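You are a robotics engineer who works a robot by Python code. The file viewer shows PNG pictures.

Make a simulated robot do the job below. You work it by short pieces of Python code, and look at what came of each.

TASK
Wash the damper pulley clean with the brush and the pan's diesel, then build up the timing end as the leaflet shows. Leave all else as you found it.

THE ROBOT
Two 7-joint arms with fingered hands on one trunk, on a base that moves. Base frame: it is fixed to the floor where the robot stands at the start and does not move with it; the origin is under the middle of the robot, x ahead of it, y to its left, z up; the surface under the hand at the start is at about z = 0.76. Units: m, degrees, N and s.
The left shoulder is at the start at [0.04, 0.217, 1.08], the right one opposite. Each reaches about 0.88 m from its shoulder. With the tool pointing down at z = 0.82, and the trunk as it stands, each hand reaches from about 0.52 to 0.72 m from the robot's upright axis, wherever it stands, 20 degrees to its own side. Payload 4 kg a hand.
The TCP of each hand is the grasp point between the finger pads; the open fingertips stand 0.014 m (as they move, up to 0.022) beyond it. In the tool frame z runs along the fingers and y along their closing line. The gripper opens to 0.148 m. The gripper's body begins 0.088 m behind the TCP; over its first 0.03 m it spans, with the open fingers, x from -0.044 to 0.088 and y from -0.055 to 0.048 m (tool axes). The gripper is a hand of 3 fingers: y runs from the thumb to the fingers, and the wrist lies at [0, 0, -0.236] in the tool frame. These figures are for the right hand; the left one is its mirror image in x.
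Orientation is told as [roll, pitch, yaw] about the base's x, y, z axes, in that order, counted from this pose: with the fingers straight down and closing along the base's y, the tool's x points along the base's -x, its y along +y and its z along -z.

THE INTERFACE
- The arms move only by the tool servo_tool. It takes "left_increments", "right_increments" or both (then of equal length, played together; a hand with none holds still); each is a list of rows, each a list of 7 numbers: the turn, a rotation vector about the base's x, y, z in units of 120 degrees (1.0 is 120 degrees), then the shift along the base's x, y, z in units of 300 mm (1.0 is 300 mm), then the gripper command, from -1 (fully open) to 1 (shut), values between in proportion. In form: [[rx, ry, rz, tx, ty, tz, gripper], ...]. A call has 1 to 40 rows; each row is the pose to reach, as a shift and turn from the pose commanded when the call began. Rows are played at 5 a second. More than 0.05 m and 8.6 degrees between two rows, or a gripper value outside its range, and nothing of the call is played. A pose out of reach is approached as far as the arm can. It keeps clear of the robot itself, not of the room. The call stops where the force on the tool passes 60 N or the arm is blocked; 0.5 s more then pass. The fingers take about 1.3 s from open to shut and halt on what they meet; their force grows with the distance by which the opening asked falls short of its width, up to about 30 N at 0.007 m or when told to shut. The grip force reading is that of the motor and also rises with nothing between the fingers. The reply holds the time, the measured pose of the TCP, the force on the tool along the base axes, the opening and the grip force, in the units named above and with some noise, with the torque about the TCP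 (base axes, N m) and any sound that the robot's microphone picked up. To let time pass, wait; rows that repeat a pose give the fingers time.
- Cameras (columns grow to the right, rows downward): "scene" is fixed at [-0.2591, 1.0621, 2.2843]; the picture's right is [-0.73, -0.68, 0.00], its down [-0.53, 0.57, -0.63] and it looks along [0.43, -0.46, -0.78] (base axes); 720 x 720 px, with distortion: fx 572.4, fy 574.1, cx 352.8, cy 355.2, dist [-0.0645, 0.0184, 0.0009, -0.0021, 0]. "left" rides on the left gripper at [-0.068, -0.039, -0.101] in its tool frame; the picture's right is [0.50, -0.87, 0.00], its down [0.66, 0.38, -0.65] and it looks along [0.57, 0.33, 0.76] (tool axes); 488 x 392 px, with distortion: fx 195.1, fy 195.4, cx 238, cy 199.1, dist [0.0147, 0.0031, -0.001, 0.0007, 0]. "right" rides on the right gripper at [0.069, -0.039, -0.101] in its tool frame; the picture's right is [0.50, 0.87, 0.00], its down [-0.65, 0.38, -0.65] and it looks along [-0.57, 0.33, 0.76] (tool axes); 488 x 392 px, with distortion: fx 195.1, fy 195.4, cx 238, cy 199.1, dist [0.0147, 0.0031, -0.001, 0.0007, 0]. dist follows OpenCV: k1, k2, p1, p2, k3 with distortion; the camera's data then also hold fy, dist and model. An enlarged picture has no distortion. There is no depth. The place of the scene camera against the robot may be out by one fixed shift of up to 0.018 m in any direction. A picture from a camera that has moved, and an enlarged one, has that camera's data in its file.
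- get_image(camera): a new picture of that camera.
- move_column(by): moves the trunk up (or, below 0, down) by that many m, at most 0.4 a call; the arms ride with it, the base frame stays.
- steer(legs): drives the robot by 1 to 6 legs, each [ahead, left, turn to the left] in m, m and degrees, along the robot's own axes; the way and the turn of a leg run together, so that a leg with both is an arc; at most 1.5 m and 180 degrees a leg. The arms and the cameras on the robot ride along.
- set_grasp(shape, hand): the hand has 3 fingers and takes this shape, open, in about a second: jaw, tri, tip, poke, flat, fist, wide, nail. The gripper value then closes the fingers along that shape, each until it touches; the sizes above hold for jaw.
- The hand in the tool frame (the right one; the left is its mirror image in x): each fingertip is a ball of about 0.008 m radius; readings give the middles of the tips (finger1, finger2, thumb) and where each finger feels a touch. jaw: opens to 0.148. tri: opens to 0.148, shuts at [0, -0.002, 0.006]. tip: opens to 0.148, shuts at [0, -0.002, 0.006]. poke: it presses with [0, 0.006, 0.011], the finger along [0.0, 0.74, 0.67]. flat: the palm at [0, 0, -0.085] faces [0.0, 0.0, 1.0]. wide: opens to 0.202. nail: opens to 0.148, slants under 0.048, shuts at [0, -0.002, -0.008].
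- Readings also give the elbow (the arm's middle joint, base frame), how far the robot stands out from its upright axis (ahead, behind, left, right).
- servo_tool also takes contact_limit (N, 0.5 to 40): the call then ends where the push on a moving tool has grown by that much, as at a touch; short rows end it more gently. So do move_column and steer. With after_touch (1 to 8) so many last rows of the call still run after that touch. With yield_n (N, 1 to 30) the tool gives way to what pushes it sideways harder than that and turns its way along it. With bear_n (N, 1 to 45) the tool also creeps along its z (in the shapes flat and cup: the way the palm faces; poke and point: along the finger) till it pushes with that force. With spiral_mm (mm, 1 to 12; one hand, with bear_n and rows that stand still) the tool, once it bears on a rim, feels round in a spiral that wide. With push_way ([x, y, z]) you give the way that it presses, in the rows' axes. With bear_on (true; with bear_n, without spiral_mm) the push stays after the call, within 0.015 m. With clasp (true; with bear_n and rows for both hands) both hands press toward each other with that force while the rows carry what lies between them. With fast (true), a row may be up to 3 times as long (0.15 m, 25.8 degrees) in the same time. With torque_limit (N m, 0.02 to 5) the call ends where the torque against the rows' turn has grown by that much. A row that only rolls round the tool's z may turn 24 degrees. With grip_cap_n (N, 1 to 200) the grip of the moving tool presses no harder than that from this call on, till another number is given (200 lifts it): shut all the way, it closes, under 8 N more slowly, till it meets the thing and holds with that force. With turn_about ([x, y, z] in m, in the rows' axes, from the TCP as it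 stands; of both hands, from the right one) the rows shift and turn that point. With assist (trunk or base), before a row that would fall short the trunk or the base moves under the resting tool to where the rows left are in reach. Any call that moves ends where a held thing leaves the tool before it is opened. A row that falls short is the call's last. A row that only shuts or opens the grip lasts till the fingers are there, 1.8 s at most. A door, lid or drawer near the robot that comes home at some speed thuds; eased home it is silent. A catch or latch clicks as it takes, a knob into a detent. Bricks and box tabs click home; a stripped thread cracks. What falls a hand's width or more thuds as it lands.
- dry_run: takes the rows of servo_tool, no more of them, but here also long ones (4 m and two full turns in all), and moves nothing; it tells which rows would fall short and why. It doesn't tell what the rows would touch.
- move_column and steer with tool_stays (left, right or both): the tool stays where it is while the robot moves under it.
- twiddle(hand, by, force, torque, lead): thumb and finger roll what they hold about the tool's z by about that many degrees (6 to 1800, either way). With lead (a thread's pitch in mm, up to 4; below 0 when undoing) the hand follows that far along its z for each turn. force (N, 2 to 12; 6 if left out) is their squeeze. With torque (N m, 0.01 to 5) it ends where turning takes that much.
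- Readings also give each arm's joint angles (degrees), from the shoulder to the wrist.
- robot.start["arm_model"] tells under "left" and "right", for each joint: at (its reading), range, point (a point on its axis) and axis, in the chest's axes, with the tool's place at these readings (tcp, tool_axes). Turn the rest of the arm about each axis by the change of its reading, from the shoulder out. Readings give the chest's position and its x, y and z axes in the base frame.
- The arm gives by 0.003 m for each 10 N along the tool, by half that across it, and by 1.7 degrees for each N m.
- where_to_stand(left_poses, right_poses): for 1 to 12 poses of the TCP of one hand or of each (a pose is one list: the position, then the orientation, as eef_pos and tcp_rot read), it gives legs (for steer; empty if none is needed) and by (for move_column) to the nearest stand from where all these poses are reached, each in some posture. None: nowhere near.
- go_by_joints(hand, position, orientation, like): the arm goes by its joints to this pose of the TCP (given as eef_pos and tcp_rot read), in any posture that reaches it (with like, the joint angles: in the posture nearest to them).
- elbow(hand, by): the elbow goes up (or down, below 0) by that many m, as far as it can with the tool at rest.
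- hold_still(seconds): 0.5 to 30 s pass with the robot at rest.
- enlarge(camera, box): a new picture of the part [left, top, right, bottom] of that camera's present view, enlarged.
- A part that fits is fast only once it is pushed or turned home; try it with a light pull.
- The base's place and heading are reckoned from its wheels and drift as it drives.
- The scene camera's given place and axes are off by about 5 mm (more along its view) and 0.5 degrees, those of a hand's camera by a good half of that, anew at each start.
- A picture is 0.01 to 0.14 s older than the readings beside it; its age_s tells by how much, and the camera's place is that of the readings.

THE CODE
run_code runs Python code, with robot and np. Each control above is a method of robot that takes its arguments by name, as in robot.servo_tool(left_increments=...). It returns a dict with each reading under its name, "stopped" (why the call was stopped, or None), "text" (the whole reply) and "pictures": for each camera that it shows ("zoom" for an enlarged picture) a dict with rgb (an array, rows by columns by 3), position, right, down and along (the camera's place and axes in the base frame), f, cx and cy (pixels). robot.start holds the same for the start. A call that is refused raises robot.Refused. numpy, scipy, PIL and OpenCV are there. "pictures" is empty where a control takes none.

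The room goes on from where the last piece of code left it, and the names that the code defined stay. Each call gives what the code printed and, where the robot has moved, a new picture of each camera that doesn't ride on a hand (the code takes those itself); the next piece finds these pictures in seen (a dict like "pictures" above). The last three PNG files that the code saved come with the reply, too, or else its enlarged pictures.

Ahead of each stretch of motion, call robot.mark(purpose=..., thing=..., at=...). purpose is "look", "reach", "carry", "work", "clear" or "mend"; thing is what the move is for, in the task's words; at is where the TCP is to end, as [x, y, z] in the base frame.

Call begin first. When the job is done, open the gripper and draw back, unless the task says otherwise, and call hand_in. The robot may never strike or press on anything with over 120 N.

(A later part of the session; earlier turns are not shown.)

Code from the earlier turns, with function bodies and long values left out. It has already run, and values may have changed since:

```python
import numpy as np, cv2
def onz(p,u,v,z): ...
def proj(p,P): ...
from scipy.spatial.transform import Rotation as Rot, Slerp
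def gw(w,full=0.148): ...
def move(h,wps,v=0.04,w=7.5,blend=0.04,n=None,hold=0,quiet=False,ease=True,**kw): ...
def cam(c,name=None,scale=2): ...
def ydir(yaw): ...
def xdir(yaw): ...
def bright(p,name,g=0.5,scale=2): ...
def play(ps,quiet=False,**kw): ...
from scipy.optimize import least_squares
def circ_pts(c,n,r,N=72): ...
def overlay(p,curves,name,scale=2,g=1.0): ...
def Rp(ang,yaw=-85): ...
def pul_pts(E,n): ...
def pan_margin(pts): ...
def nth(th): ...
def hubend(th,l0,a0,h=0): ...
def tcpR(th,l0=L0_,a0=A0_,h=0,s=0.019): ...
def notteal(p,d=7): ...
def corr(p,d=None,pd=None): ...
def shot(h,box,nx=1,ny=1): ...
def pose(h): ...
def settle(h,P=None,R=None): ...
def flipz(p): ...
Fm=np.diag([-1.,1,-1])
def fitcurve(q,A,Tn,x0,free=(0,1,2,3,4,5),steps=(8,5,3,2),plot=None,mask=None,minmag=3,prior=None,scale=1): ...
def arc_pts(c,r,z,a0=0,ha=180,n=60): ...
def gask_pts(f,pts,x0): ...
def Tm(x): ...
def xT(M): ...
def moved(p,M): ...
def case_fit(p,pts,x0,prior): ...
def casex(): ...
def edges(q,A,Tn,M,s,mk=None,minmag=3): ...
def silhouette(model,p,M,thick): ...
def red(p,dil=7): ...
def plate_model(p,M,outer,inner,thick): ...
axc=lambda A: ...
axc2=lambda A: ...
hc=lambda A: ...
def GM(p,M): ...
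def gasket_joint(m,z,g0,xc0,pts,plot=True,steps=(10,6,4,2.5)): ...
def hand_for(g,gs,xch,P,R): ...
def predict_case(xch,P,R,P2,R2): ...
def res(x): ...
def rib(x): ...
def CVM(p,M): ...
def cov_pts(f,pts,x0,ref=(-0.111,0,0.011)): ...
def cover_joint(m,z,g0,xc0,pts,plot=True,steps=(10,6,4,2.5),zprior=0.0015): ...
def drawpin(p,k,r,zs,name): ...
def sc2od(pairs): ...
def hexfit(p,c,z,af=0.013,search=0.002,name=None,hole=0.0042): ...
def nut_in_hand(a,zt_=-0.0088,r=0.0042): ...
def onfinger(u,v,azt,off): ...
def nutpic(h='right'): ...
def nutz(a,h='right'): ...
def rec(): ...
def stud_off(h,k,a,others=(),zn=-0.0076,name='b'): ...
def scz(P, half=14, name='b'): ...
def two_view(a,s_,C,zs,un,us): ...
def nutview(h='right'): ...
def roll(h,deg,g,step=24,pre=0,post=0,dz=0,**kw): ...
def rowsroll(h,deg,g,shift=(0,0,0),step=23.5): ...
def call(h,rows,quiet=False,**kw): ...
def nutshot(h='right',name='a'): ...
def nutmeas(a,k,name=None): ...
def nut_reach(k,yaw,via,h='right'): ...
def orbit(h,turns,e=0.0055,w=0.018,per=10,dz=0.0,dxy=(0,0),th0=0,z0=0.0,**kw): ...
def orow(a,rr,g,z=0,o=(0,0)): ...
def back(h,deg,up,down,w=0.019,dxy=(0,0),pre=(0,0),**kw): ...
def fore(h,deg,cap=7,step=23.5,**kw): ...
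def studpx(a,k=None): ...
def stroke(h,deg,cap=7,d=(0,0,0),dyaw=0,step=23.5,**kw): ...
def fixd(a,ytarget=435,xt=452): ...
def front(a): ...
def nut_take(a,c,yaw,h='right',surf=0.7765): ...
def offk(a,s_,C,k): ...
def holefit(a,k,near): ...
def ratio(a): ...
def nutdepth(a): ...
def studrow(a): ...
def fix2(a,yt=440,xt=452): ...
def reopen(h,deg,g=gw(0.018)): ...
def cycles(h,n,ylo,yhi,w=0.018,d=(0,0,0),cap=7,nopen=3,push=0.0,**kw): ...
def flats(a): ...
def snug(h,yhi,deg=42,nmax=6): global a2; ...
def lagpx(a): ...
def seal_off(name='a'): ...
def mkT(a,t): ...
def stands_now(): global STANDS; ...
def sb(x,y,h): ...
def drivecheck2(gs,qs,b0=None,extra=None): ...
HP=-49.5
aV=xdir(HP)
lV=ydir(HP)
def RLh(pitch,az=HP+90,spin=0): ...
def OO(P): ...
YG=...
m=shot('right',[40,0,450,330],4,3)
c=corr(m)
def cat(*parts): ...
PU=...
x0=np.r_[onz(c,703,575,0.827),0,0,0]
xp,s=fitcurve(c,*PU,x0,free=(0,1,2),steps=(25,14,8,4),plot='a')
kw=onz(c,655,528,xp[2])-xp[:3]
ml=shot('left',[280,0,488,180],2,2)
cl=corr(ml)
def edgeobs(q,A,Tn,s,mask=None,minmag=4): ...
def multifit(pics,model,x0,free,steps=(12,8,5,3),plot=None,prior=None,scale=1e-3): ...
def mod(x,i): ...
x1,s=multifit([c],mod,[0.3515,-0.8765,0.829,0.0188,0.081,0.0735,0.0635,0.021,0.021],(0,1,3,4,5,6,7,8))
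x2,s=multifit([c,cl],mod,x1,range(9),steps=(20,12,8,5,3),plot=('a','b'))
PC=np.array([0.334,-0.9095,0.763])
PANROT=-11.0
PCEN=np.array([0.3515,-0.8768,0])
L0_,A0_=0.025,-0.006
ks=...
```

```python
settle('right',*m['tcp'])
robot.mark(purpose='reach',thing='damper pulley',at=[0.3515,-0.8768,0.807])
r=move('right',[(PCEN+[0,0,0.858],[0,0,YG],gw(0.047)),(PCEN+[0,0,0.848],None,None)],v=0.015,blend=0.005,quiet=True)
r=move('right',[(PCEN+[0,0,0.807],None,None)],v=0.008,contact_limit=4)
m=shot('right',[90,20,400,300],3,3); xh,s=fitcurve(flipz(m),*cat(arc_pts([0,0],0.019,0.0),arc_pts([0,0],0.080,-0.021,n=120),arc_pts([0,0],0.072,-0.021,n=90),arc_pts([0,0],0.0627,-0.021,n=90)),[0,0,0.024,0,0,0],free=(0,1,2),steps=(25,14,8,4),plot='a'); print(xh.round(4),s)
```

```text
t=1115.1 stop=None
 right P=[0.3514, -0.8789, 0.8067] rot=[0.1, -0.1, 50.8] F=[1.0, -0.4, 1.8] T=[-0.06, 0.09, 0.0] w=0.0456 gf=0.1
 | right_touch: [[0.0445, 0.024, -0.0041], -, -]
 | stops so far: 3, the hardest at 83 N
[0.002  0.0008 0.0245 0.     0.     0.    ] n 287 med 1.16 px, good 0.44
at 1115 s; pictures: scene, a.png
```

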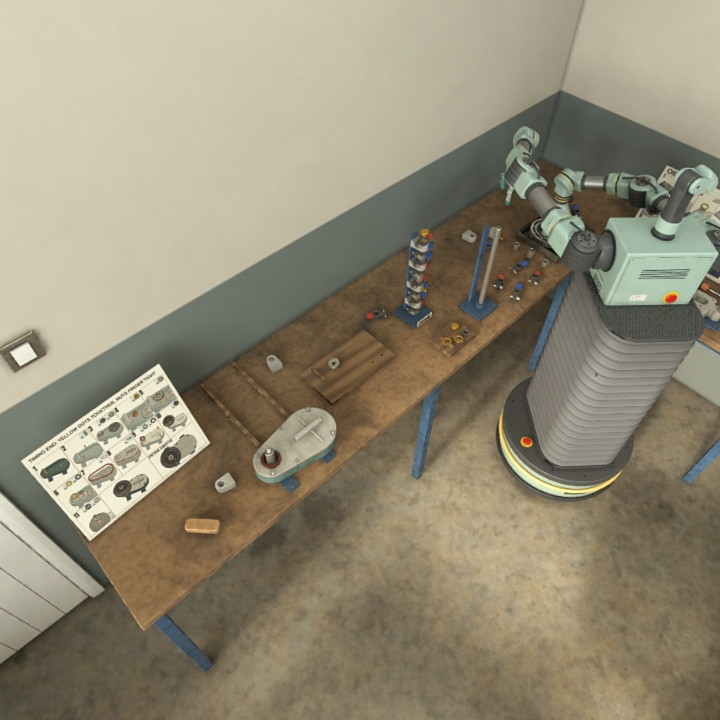

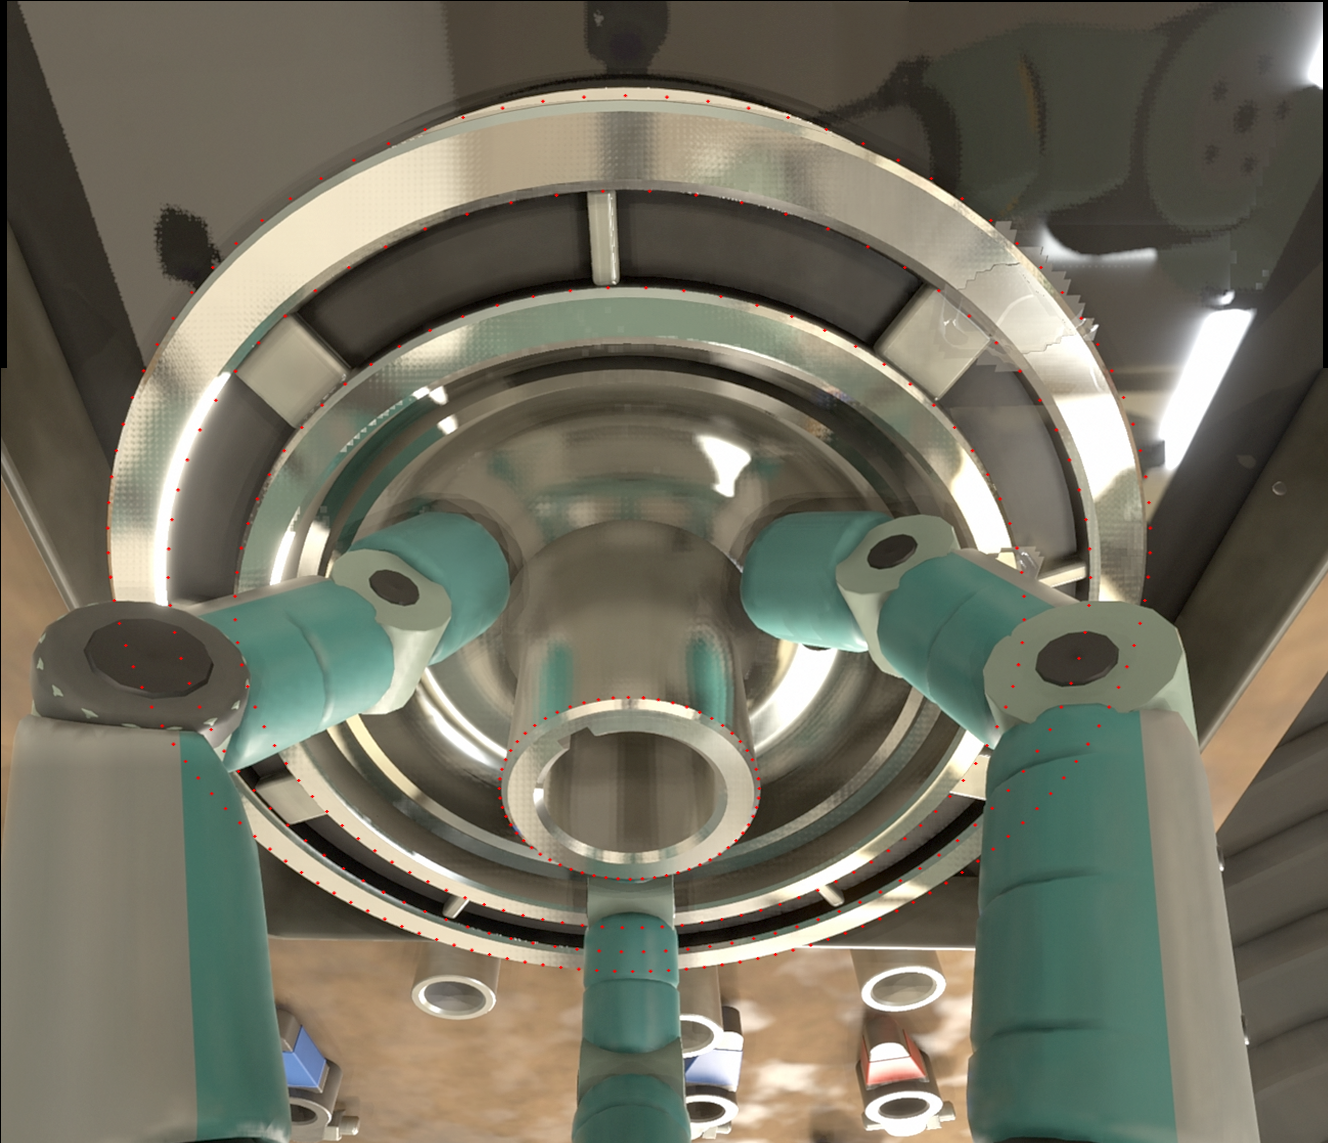

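```python
P,R=m['tcp']; settle('right',P,R); Hc=P+R@Fm@np.r_[xh[:2],0]
r=play({'right':[(Hc,R,1.0)]*3},grip_cap_n=200); print(r['right_fingertips'],r.get('right_touch'))
if r['right_gripper_width']>0.03:
    robot.mark(purpose='work',thing='damper pulley (turn it over)',at=[float(v) for v in tcpR(88,L0_,A0_)])
    P0=pose('right')[0]
    r=move('right',[(P0+[0,0,0.016],None,None)],v=0.006,hold=1); print(r['right_fingertips'])
    m=shot('right',[90,20,400,300],3,3); PUH=cat(arc_pts([0,0],0.019,0.0),arc_pts([0,0],0.0797,-0.021,n=120),arc_pts([0,0],0.072,-0.021,n=90),arc_pts([0,0],0.0627,-0.021,n=90))
    xh,s=fitcurve(flipz(m),*PUH,[0,0,0.024,0,0,0],free=(0,1,2,3,4),steps=(25,14,8,4),plot='a'); print(xh.round(4),s)
```

```text
t=1117.1 stop=None
 right P=[0.3522, -0.8769, 0.8046] rot=[0.2, -0.2, 50.8] F=[-0.3, -1.7, -3.6] T=[0.02, 0.03, 0.0] w=0.0334 gf=29.7
 | right_mean force: [-0.41, -0.47, -0.6]
 | right_touch: [[0.0166, 0.0102, 0.0045], [-0.0177, 0.0095, 0.0048], [0.0, -0.0176, 0.0046]]
 | stops so far: 3, the hardest at 83 N
[[0.0192, 0.012, 0.0041], [-0.0213, 0.0127, 0.0052], [0.0002, -0.0223, 0.0047]] [[0.0166, 0.0102, 0.0045], [-0.0177, 0.0095, 0.0048], [0.0, -0.0176, 0.0046]]
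t=1119.4 stop=None
 right P=[0.3508, -0.8767, 0.8198] rot=[0.2, -0.2, 50.8] F=[-0.9, 0.1, -23.2] T=[-0.04, 0.0, -0.01] w=0.0333 gf=30.2
 | right_touch: [[0.0148, 0.0097, 0.0047], [-0.0184, 0.0102, 0.0062], [-0.0016, -0.0181, 0.0057]]
 | stops so far: 3, the hardest at 83 N
[[0.0191, 0.0124, 0.0059], [-0.0217, 0.0138, 0.006], [0.0002, -0.0223, 0.0047]]
[ 2.0000e-03  1.0000e-03  2.4800e-02 -1.8970e+00  2.0912e+00  0.0000e+00] n 269 med 1.55 px, good 0.38
at 1119 s; pictures: scene, a.png
```

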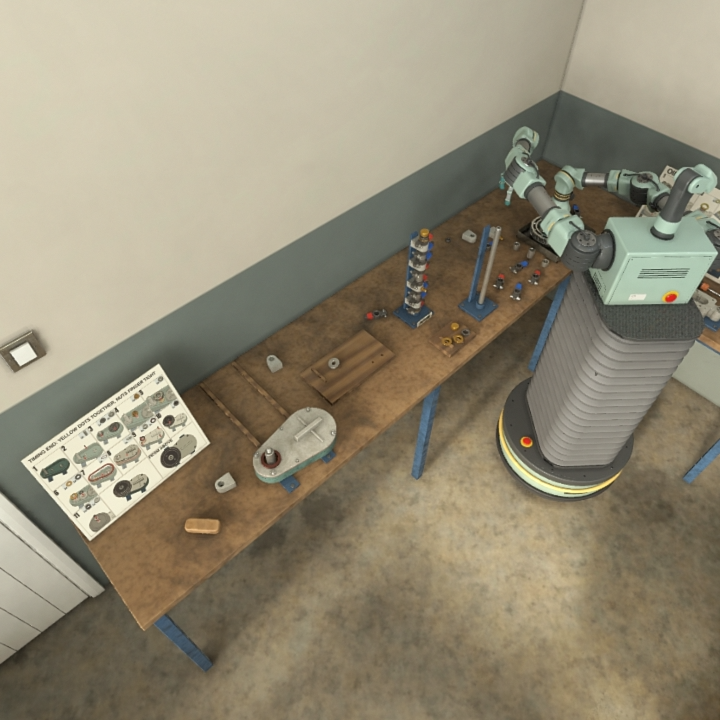

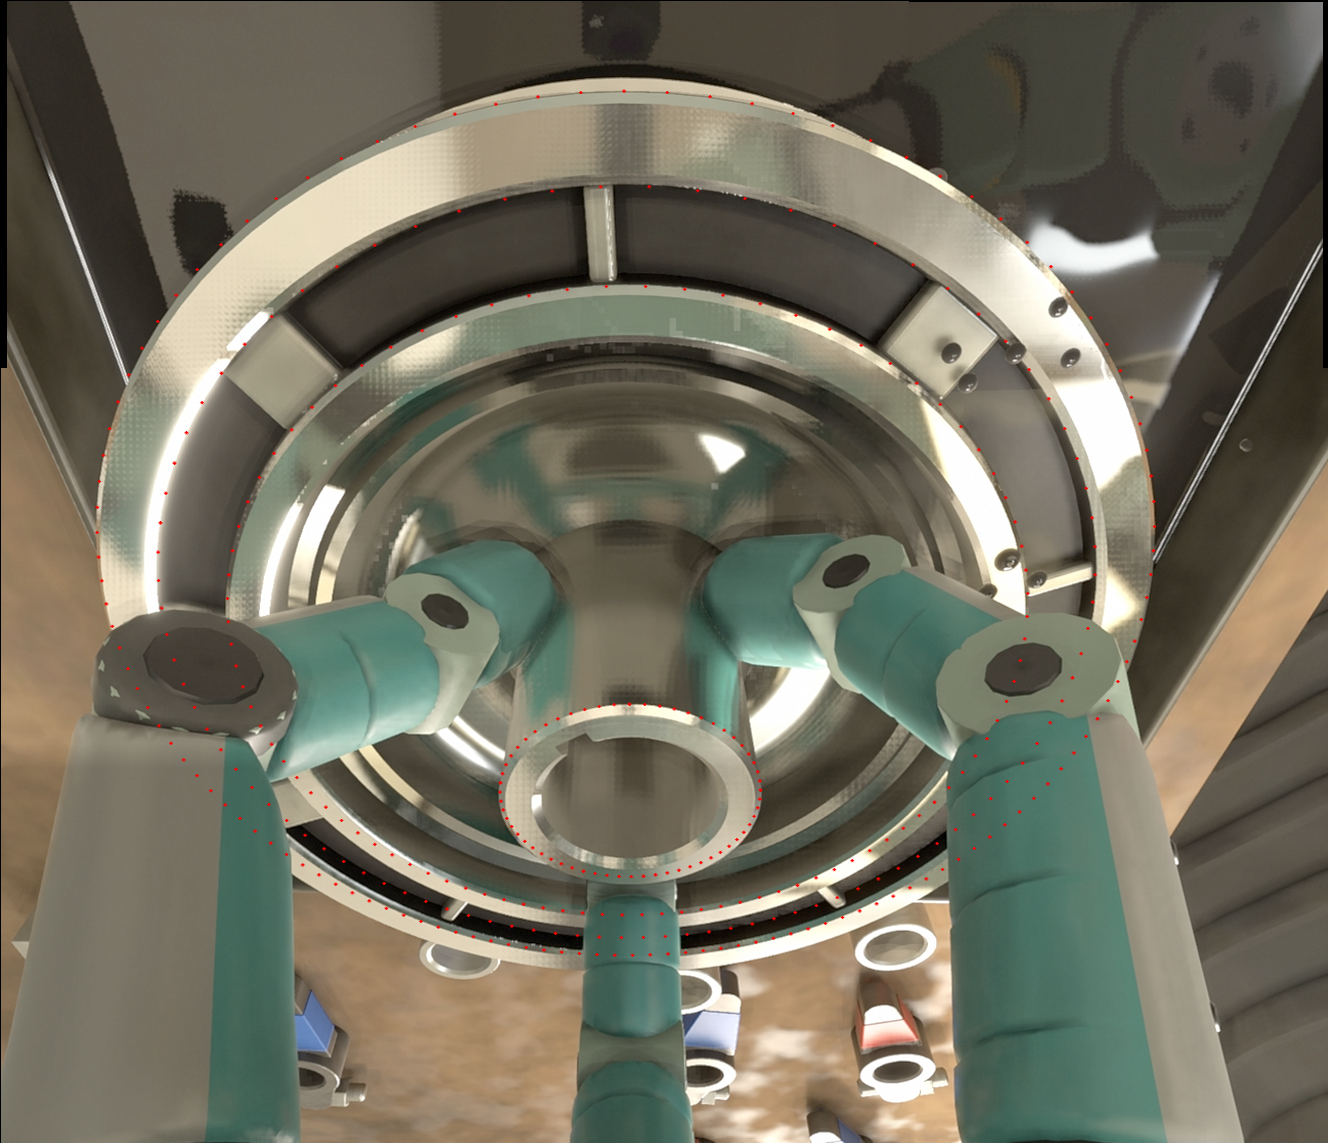

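```python
settle('right',*m['tcp'])
r=move('right',[(tcpR(*ks[0])+[0,0,0.001],Rp(0,HP),None)],w=7.5); print(r['right_fingertips'],r['right_joint angles'])
m=shot('right',[0,0,488,330],4,3); c=corr(m)
xh,s=fitcurve(flipz(m),*PUH,[0.002,0.001,0.0248,0,0,0],free=(0,1,2,3,4),steps=(10,6,4)); print(xh.round(4),s)
sq=np.array([PC+a*0.1075*xdir(PANROT)+b_*0.128*ydir(PANROT)+[0,0,0.031] for a,b_ in [(-1,-1),(1,-1),(1,1),(-1,1),(-1,-1)]])
PANL=np.vstack([np.linspace(sq[i],sq[i+1],40) for i in range(4)])
overlay(c,[PANL],'a',scale=1,g=0.7)
```

```text
t=1123.0 stop=None
 right P=[0.3513, -0.8803, 0.8225] rot=[-0.2, 0.0, -49.4] F=[-0.6, -0.2, -23.3] T=[0.07, 0.06, 0.03] w=0.0328 gf=30.2
 | right_touch: [[0.0153, 0.009, 0.0047], [-0.0184, 0.0095, 0.0054], [-0.0014, -0.0182, 0.0047]]
 | stops so far: 3, the hardest at 83 N
[[0.0191, 0.0124, 0.0059], [-0.0217, 0.0138, 0.006], [-0.0003, -0.0224, 0.0047]] [86.5, -9.4, -106.2, 48.0, -109.3, 90.6, 120.3]
[ 1.700e-03  7.000e-04  2.600e-02 -9.100e-01  2.688e-01  0.000e+00] n 264 med 0.50 px, good 0.77
at 1123 s; pictures: scene, a.png
```

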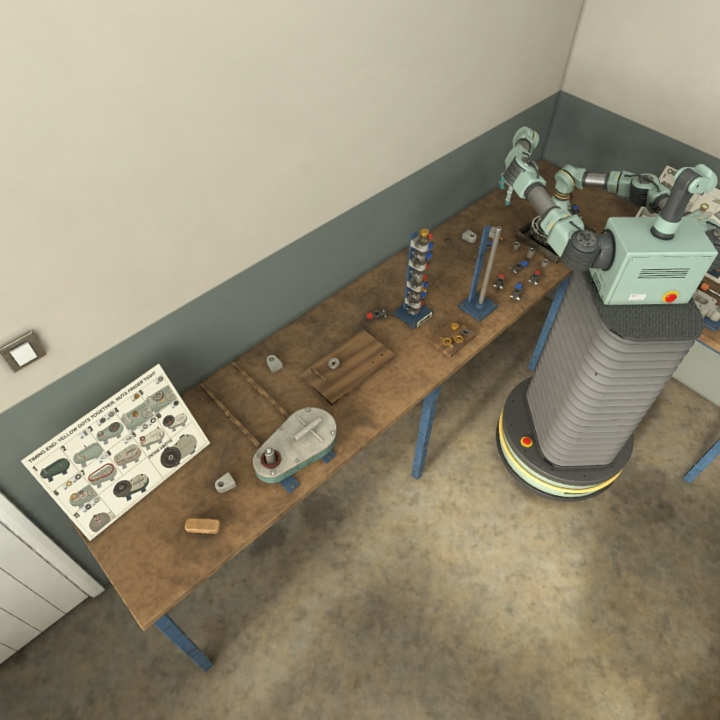

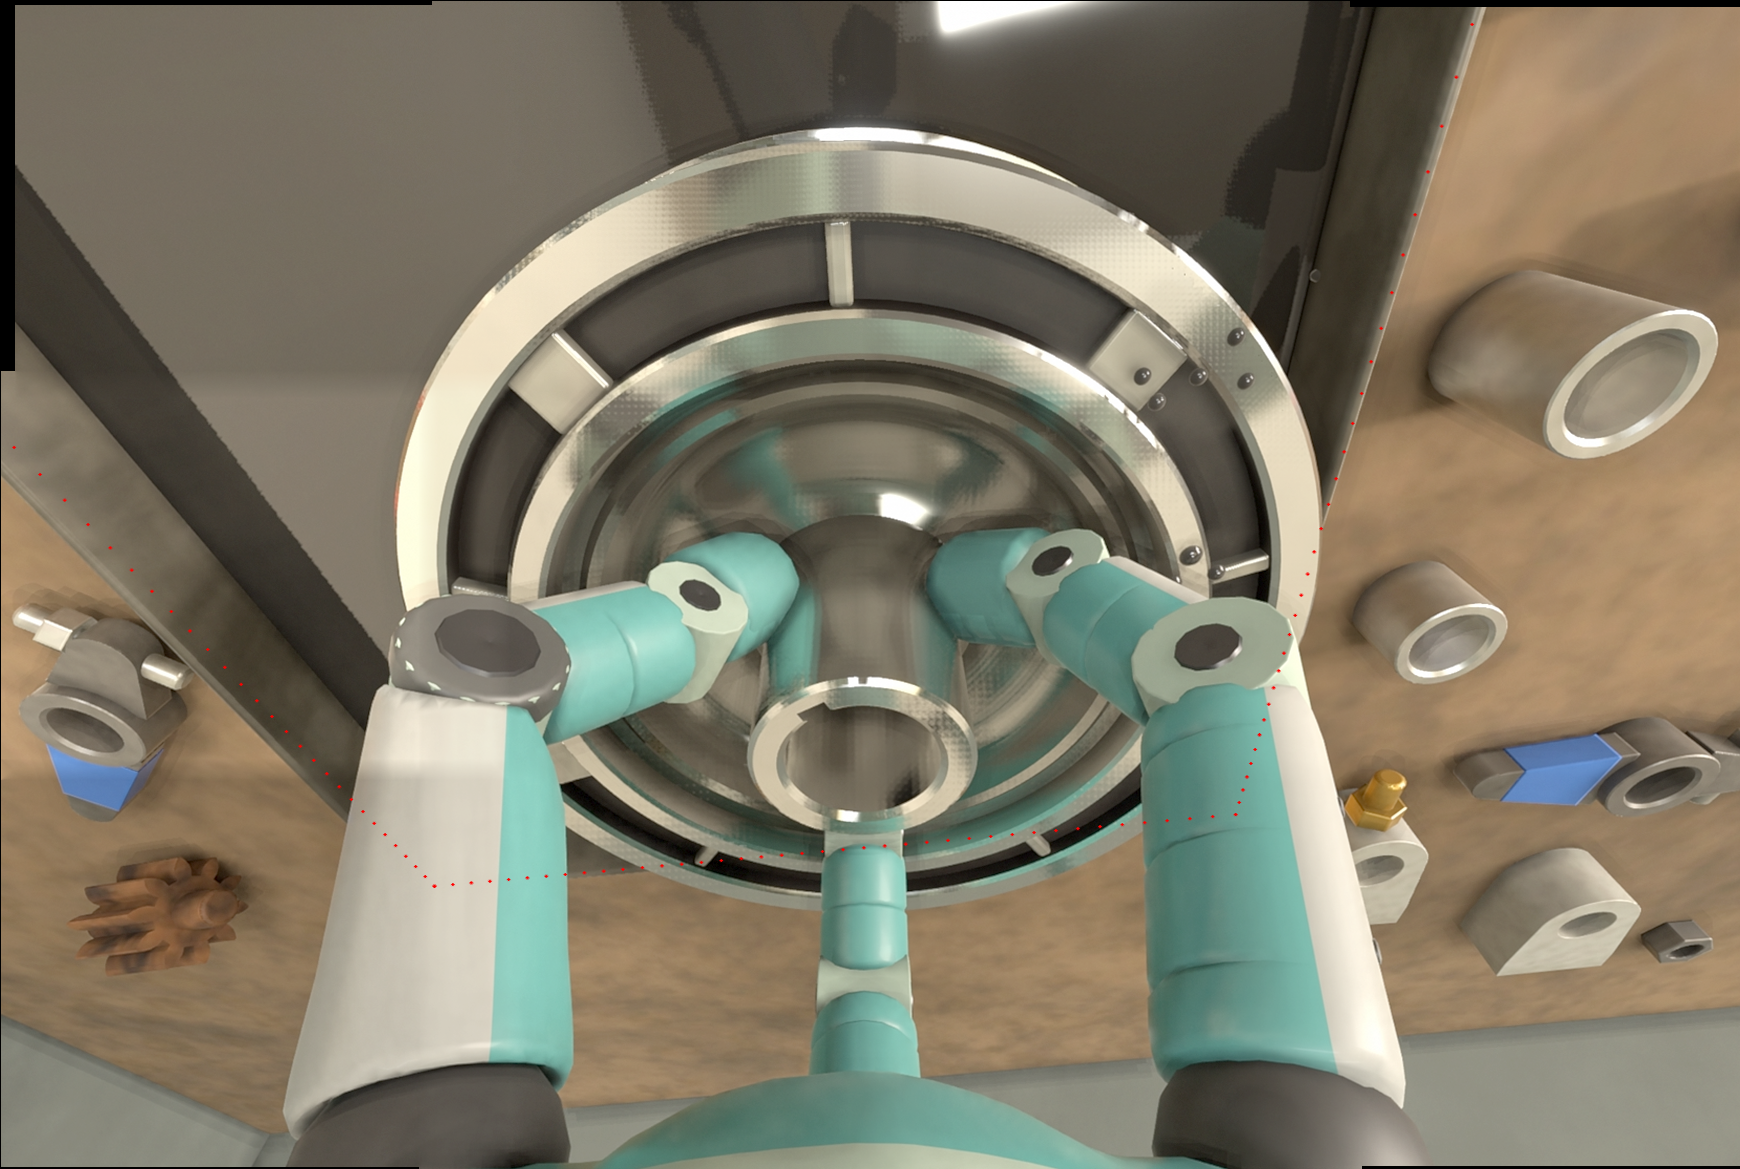

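```python
settle('right',*m['tcp']); print(m['tcp'][0])
wp=[(tcpR(*k),Rp(k[0],HP),None) for k in ks[1:]]
r=move('right',wp,v=0.008,w=4,blend=0.004); print(r['right_fingertips'])
def pulR(x0,plot=None):
    m=shot('right',[60,0,430,320],3,3); xh,s=fitcurve(flipz(m),*PUH,x0,free=(0,1,2,3,4),steps=(25,14,8,4),plot=plot)
    P,R=m['tcp']; E=P+R@Fm@xh[:3]; n=-(R@Fm@Rot.from_euler('xyz',xh[3:],degrees=True).as_matrix()[:,2])
    print(xh.round(4),s,'\n hub end',E.round(4),'tilt %.1f az %.1f'%(np.degrees(np.arccos(-n[2])),np.degrees(np.arctan2(n[1],n[0]))),'margin',np.round(pan_margin(pul_pts(E+0.003*n,n)),4)); return m,xh,E,n
m,xh,E,n=pulR(xh,'a')
```

```text
[ 0.35237489 -0.8809419   0.82210722]
t=1126.7 stop=None
 right P=[0.3506, -0.8901, 0.8449] rot=[56.0, 0.3, -50.0] F=[1.3, 2.0, -8.1] T=[-0.04, 0.17, -0.02] w=0.0336 gf=30.0
 | right_touch: [[0.0129, 0.0072, 0.0053], [-0.0194, 0.0083, 0.0055], [-0.0011, -0.0197, 0.0057]]
 | stops so far: 3, the hardest at 83 N
[[0.0185, 0.0102, 0.0055], [-0.0223, 0.0099, 0.0067], [0.0, -0.0246, 0.0052]]
[ 3.0000e-03 -3.0000e-04  2.4500e-02 -4.1141e+00  7.7700e-01  0.0000e+00] n 277 med 0.58 px, good 0.66 
 hub end [ 0.3371 -0.906   0.8582] tilt 51.9 az 41.4 margin [0.0258 0.0008]
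at 1127 s; pictures: scene, a.png
```

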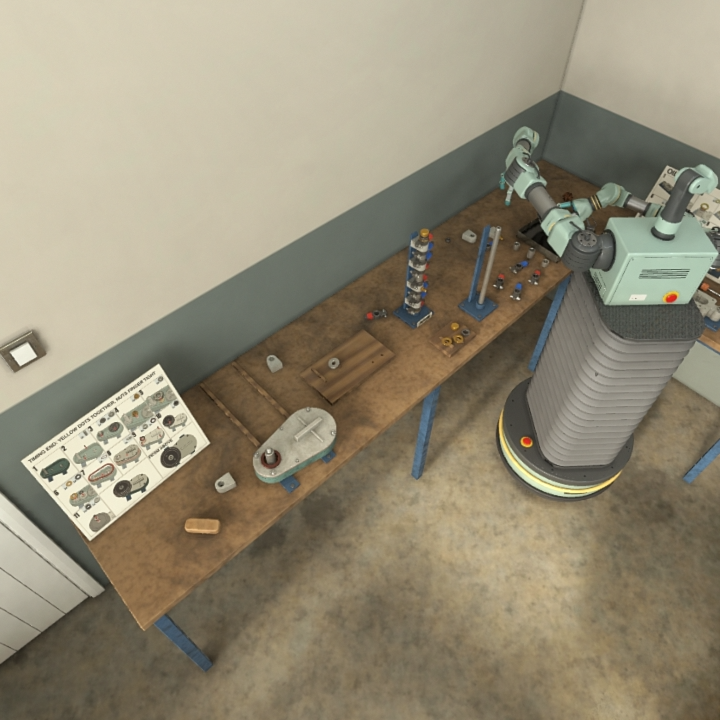

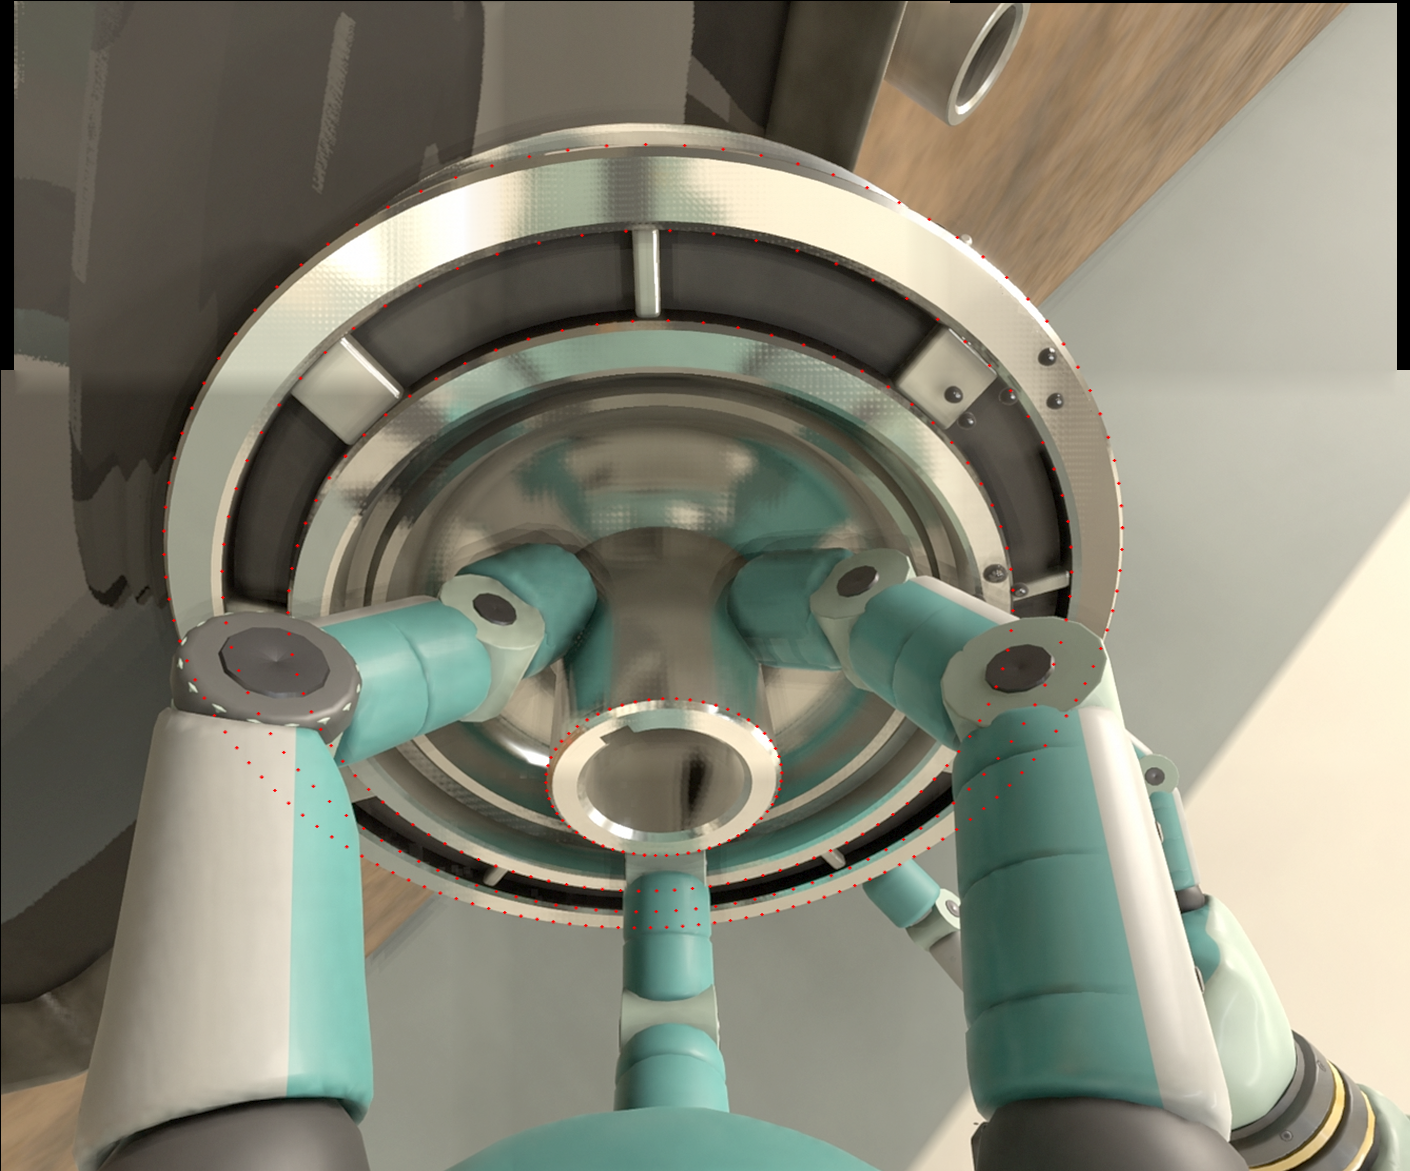

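```python
d=E+0.003*n-hubend(51.9,0.026,A0_); print('off l,a,z',d@lV,d@aV,d[2])
settle('right',*m['tcp']); L0_=0.022
wp=[(tcpR(th,L0_,A0_,h),Rp(ha,HP),None) for th,ha,h in [(60,62,0.0),(70,70,-0.0005),(80,78,-0.0005),(89,85,-0.0005)]]
r=move('right',wp,v=0.006,w=3,blend=0.004,hold=1); print(r['right_fingertips'],r['right_elbow'])
m,xh,E,n=pulR(xh,'a')
pl=cam('left','b',2)
```

```text
off l,a,z -0.010334764331873952 0.005333355317270576 0.0007739093363781091
t=1129.6 stop=None
 right P=[0.311, -0.9221, 0.8448] rot=[85.8, -0.5, -49.6] F=[1.8, 1.1, 4.8] T=[0.17, -0.08, 0.01] w=0.0337 gf=29.6
 | right_touch: [[0.0134, 0.0096, 0.005], [-0.0178, 0.0102, 0.0064], [-0.0007, -0.0189, 0.0048]]
 | stops so far: 3, the hardest at 83 N
[[0.0173, 0.0109, 0.0046], [-0.0229, 0.012, 0.0057], [0.0001, -0.0237, 0.0053]] [-0.1027, -0.9353, 0.9395]
[ 3.8000e-03  1.5000e-03  2.4800e-02 -5.2759e+00  2.5049e+00  0.0000e+00] n 249 med 1.64 px, good 0.34 
 hub end [ 0.2953 -0.9425  0.8479] tilt 80.4 az 43.0 margin [ 0.0295 -0.0013]
at 1130 s; pictures: scene, a.png, b.png
```

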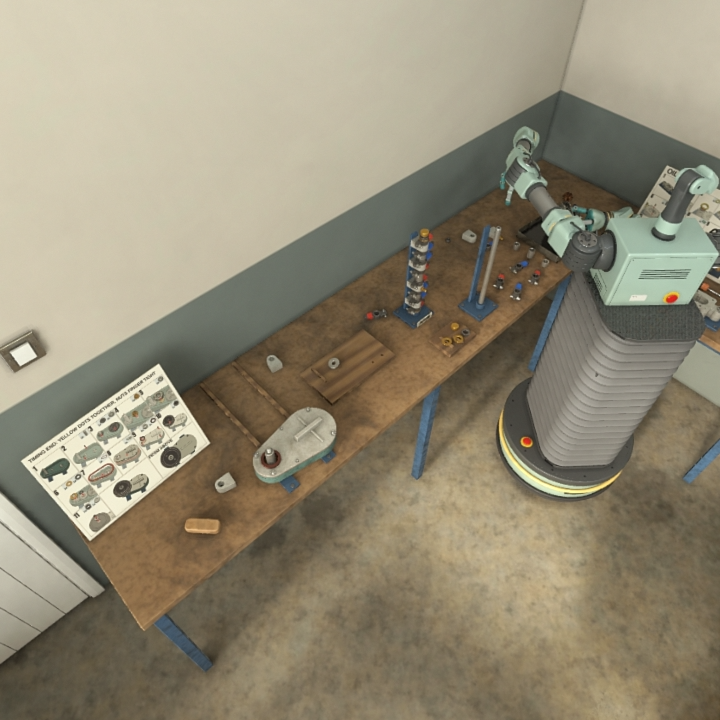

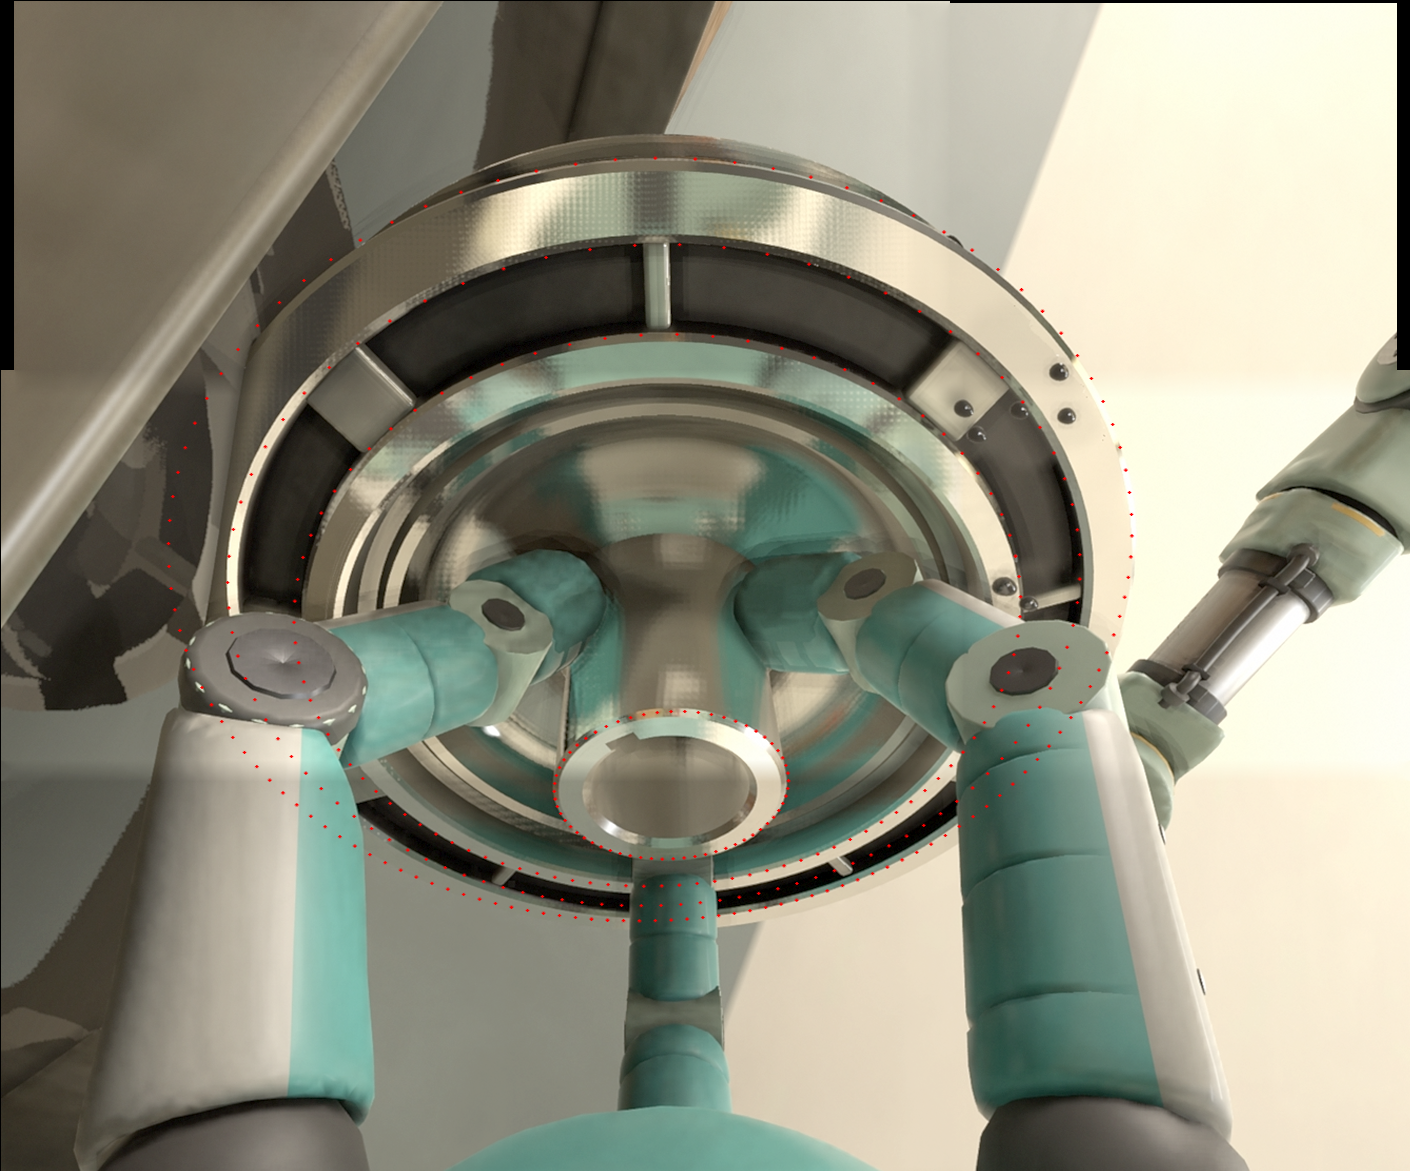

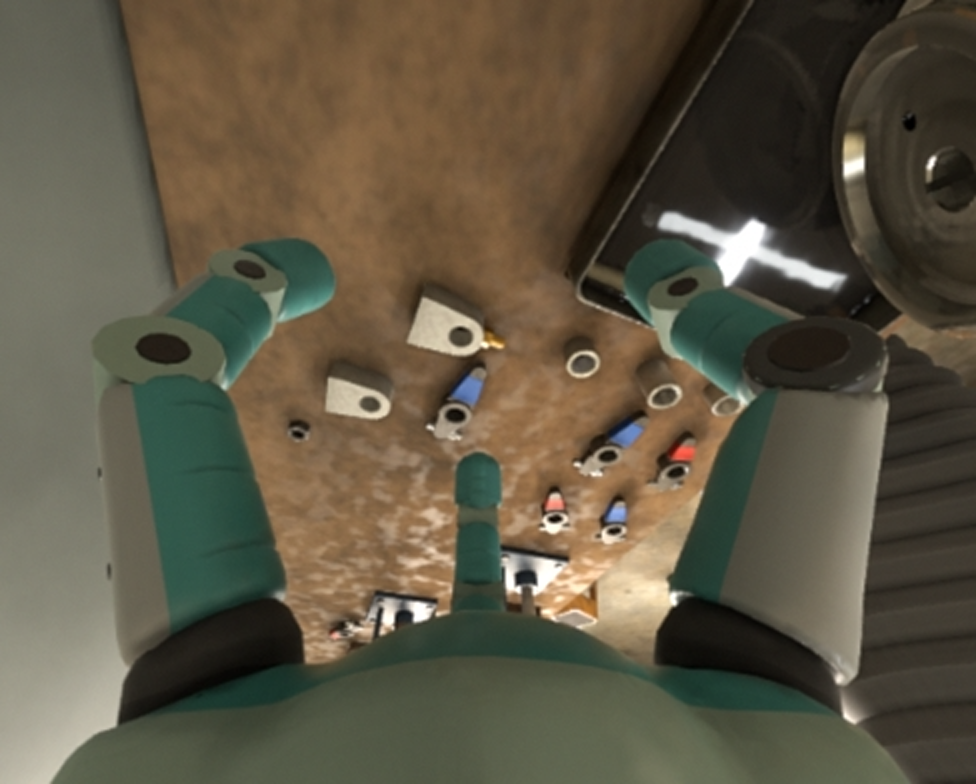

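```python
fz=flipz(m); best=None
for tx in (-4,-1,2,5):
    for ty in (-2,1,4):
        x_,s=fitcurve(fz,*PUH,[0.0035,0.001,0.0248,tx,ty,0],free=(0,1,2,3,4),steps=(14,8,4,3)); g_=float(s.split()[-1])
        if best is None or g_>best[0]: best=(g_,x_,s)
xh,s=fitcurve(fz,*PUH,best[1],free=(0,1,2,3,4),steps=(3,),plot='a'); P,R=m['tcp']; E=P+R@Fm@xh[:3]; n=-(R@Fm@Rot.from_euler('xyz',xh[3:],degrees=True).as_matrix()[:,2])
print(xh.round(4),s,'\n hub end',E.round(4),'tilt %.1f az %.1f'%(np.degrees(np.arccos(-n[2])),np.degrees(np.arctan2(n[1],n[0]))))
ml=shot('left',[340,0,488,180],2,2); cl=corr(ml)
overlay(cl,[circ_pts(E+0.067*n,n,0.0675,120),circ_pts(E+0.047*n,n,0.080,120),circ_pts(E+0.060*n,n,0.013,40),PANL],'b',scale=1,g=0.6)
```

```text
[ 3.7000e-03  1.0000e-03  2.4800e-02 -2.9075e+00  1.7626e+00  0.0000e+00] n 262 med 0.46 px, good 0.79 
 hub end [ 0.2951 -0.9425  0.8475] tilt 82.8 az 42.2
at 1130 s; pictures: a.png, b.png
```

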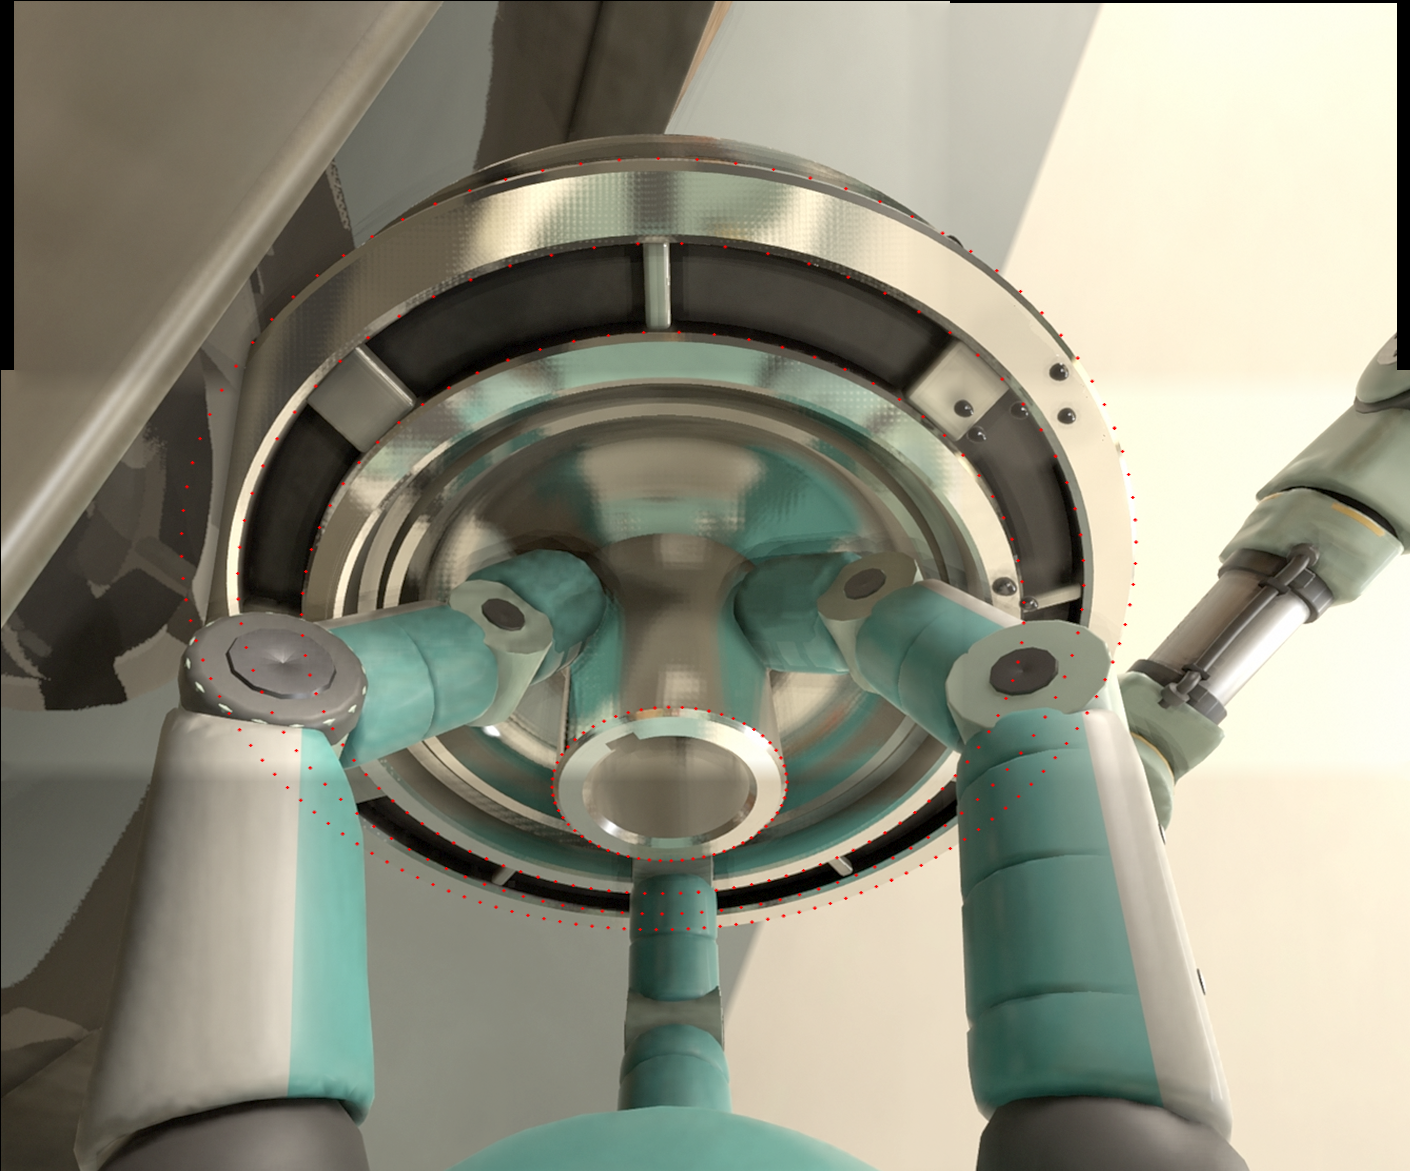

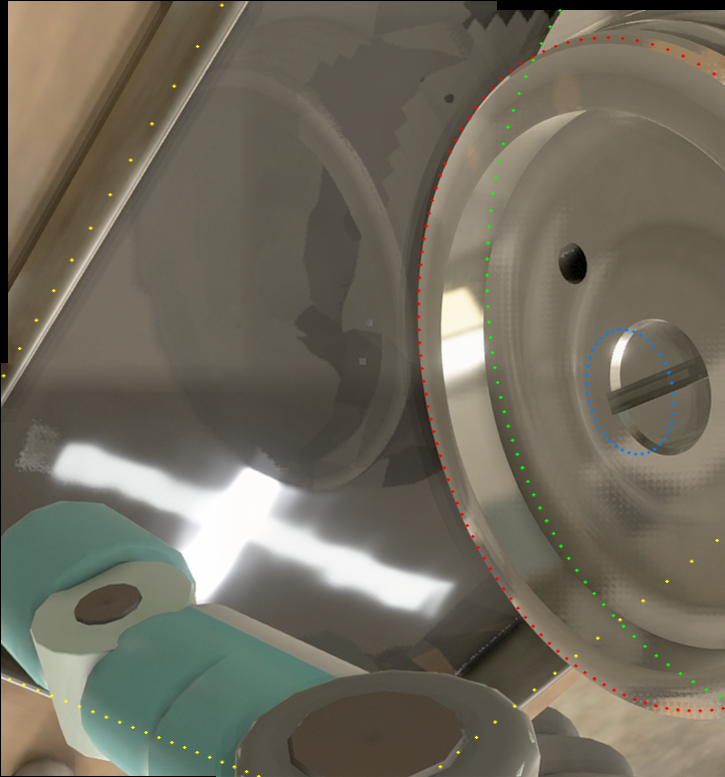

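```python
P,R=m['tcp']; settle('right',P,R)
r=move('right',[(P-0.0135*lV+[0,0,-0.0022],R,None)],v=0.003,hold=1); print(r['right_fingertips'])
def pulR(x0,plot=None):
    m=shot('right',[60,0,430,320],3,3); fz=flipz(m); best=None
    for tx in (0,3,6,9,-3):
        for ty in (-2,0,2):
            x_,s=fitcurve(fz,*PUH,np.array(x0)+[0,0,0,tx,ty,0],free=(0,1,2,3,4),steps=(14,8,4,3)); g_=float(s.split()[-1])
            if best is None or g_>best[0]: best=(g_,x_,s)
    xh,s=fitcurve(fz,*PUH,best[1],free=(0,1,2,3,4),steps=(3,),plot=plot)
    P,R=m['tcp']; E=P+R@Fm@xh[:3]; n=-(R@Fm@Rot.from_euler('xyz',xh[3:],degrees=True).as_matrix()[:,2])
    print(xh.round(4),s,'\n hub end',E.round(4),'tilt %.1f az %.1f'%(np.degrees(np.arccos(-n[2])),np.degrees(np.arctan2(n[1],n[0]))),'margin',np.round(pan_margin(pul_pts(E+0.003*n,n)),4)); return m,xh,E,n
m,xh,E,n=pulR(xh,'a')
ml=shot('left',[340,0,488,180],2,2); cl=corr(ml)
overlay(cl,[circ_pts(E+0.067*n,n,0.0675,120),circ_pts(E+0.047*n,n,0.080,120),circ_pts(E+0.052*n,n,0.013,40),PANL],'b',scale=1,g=0.6)
```

```text
t=1131.4 stop=None
 right P=[0.3054, -0.9296, 0.8431] rot=[86.2, -0.4, -49.5] F=[3.8, 3.4, 5.8] T=[0.26, -0.2, -0.02] w=0.0329 gf=29.8
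 | right_touch: [[0.0132, 0.0085, 0.0032], [-0.02, 0.0092, 0.0057], [-0.0012, -0.0187, 0.0059]]
 | stops so far: 3, the hardest at 83 N
[[0.0169, 0.0099, 0.0043], [-0.0229, 0.012, 0.0057], [-0.0004, -0.024, 0.0043]]
[ 5.1000e-03 -3.0000e-03  2.4200e-02  3.3485e+00  3.5166e+00  0.0000e+00] n 248 med 0.47 px, good 0.80 
 hub end [ 0.2891 -0.9502  0.8442] tilt 89.5 az 43.9 margin [0.0278 0.0017]
at 1131 s; pictures: scene, a.png, b.png
```

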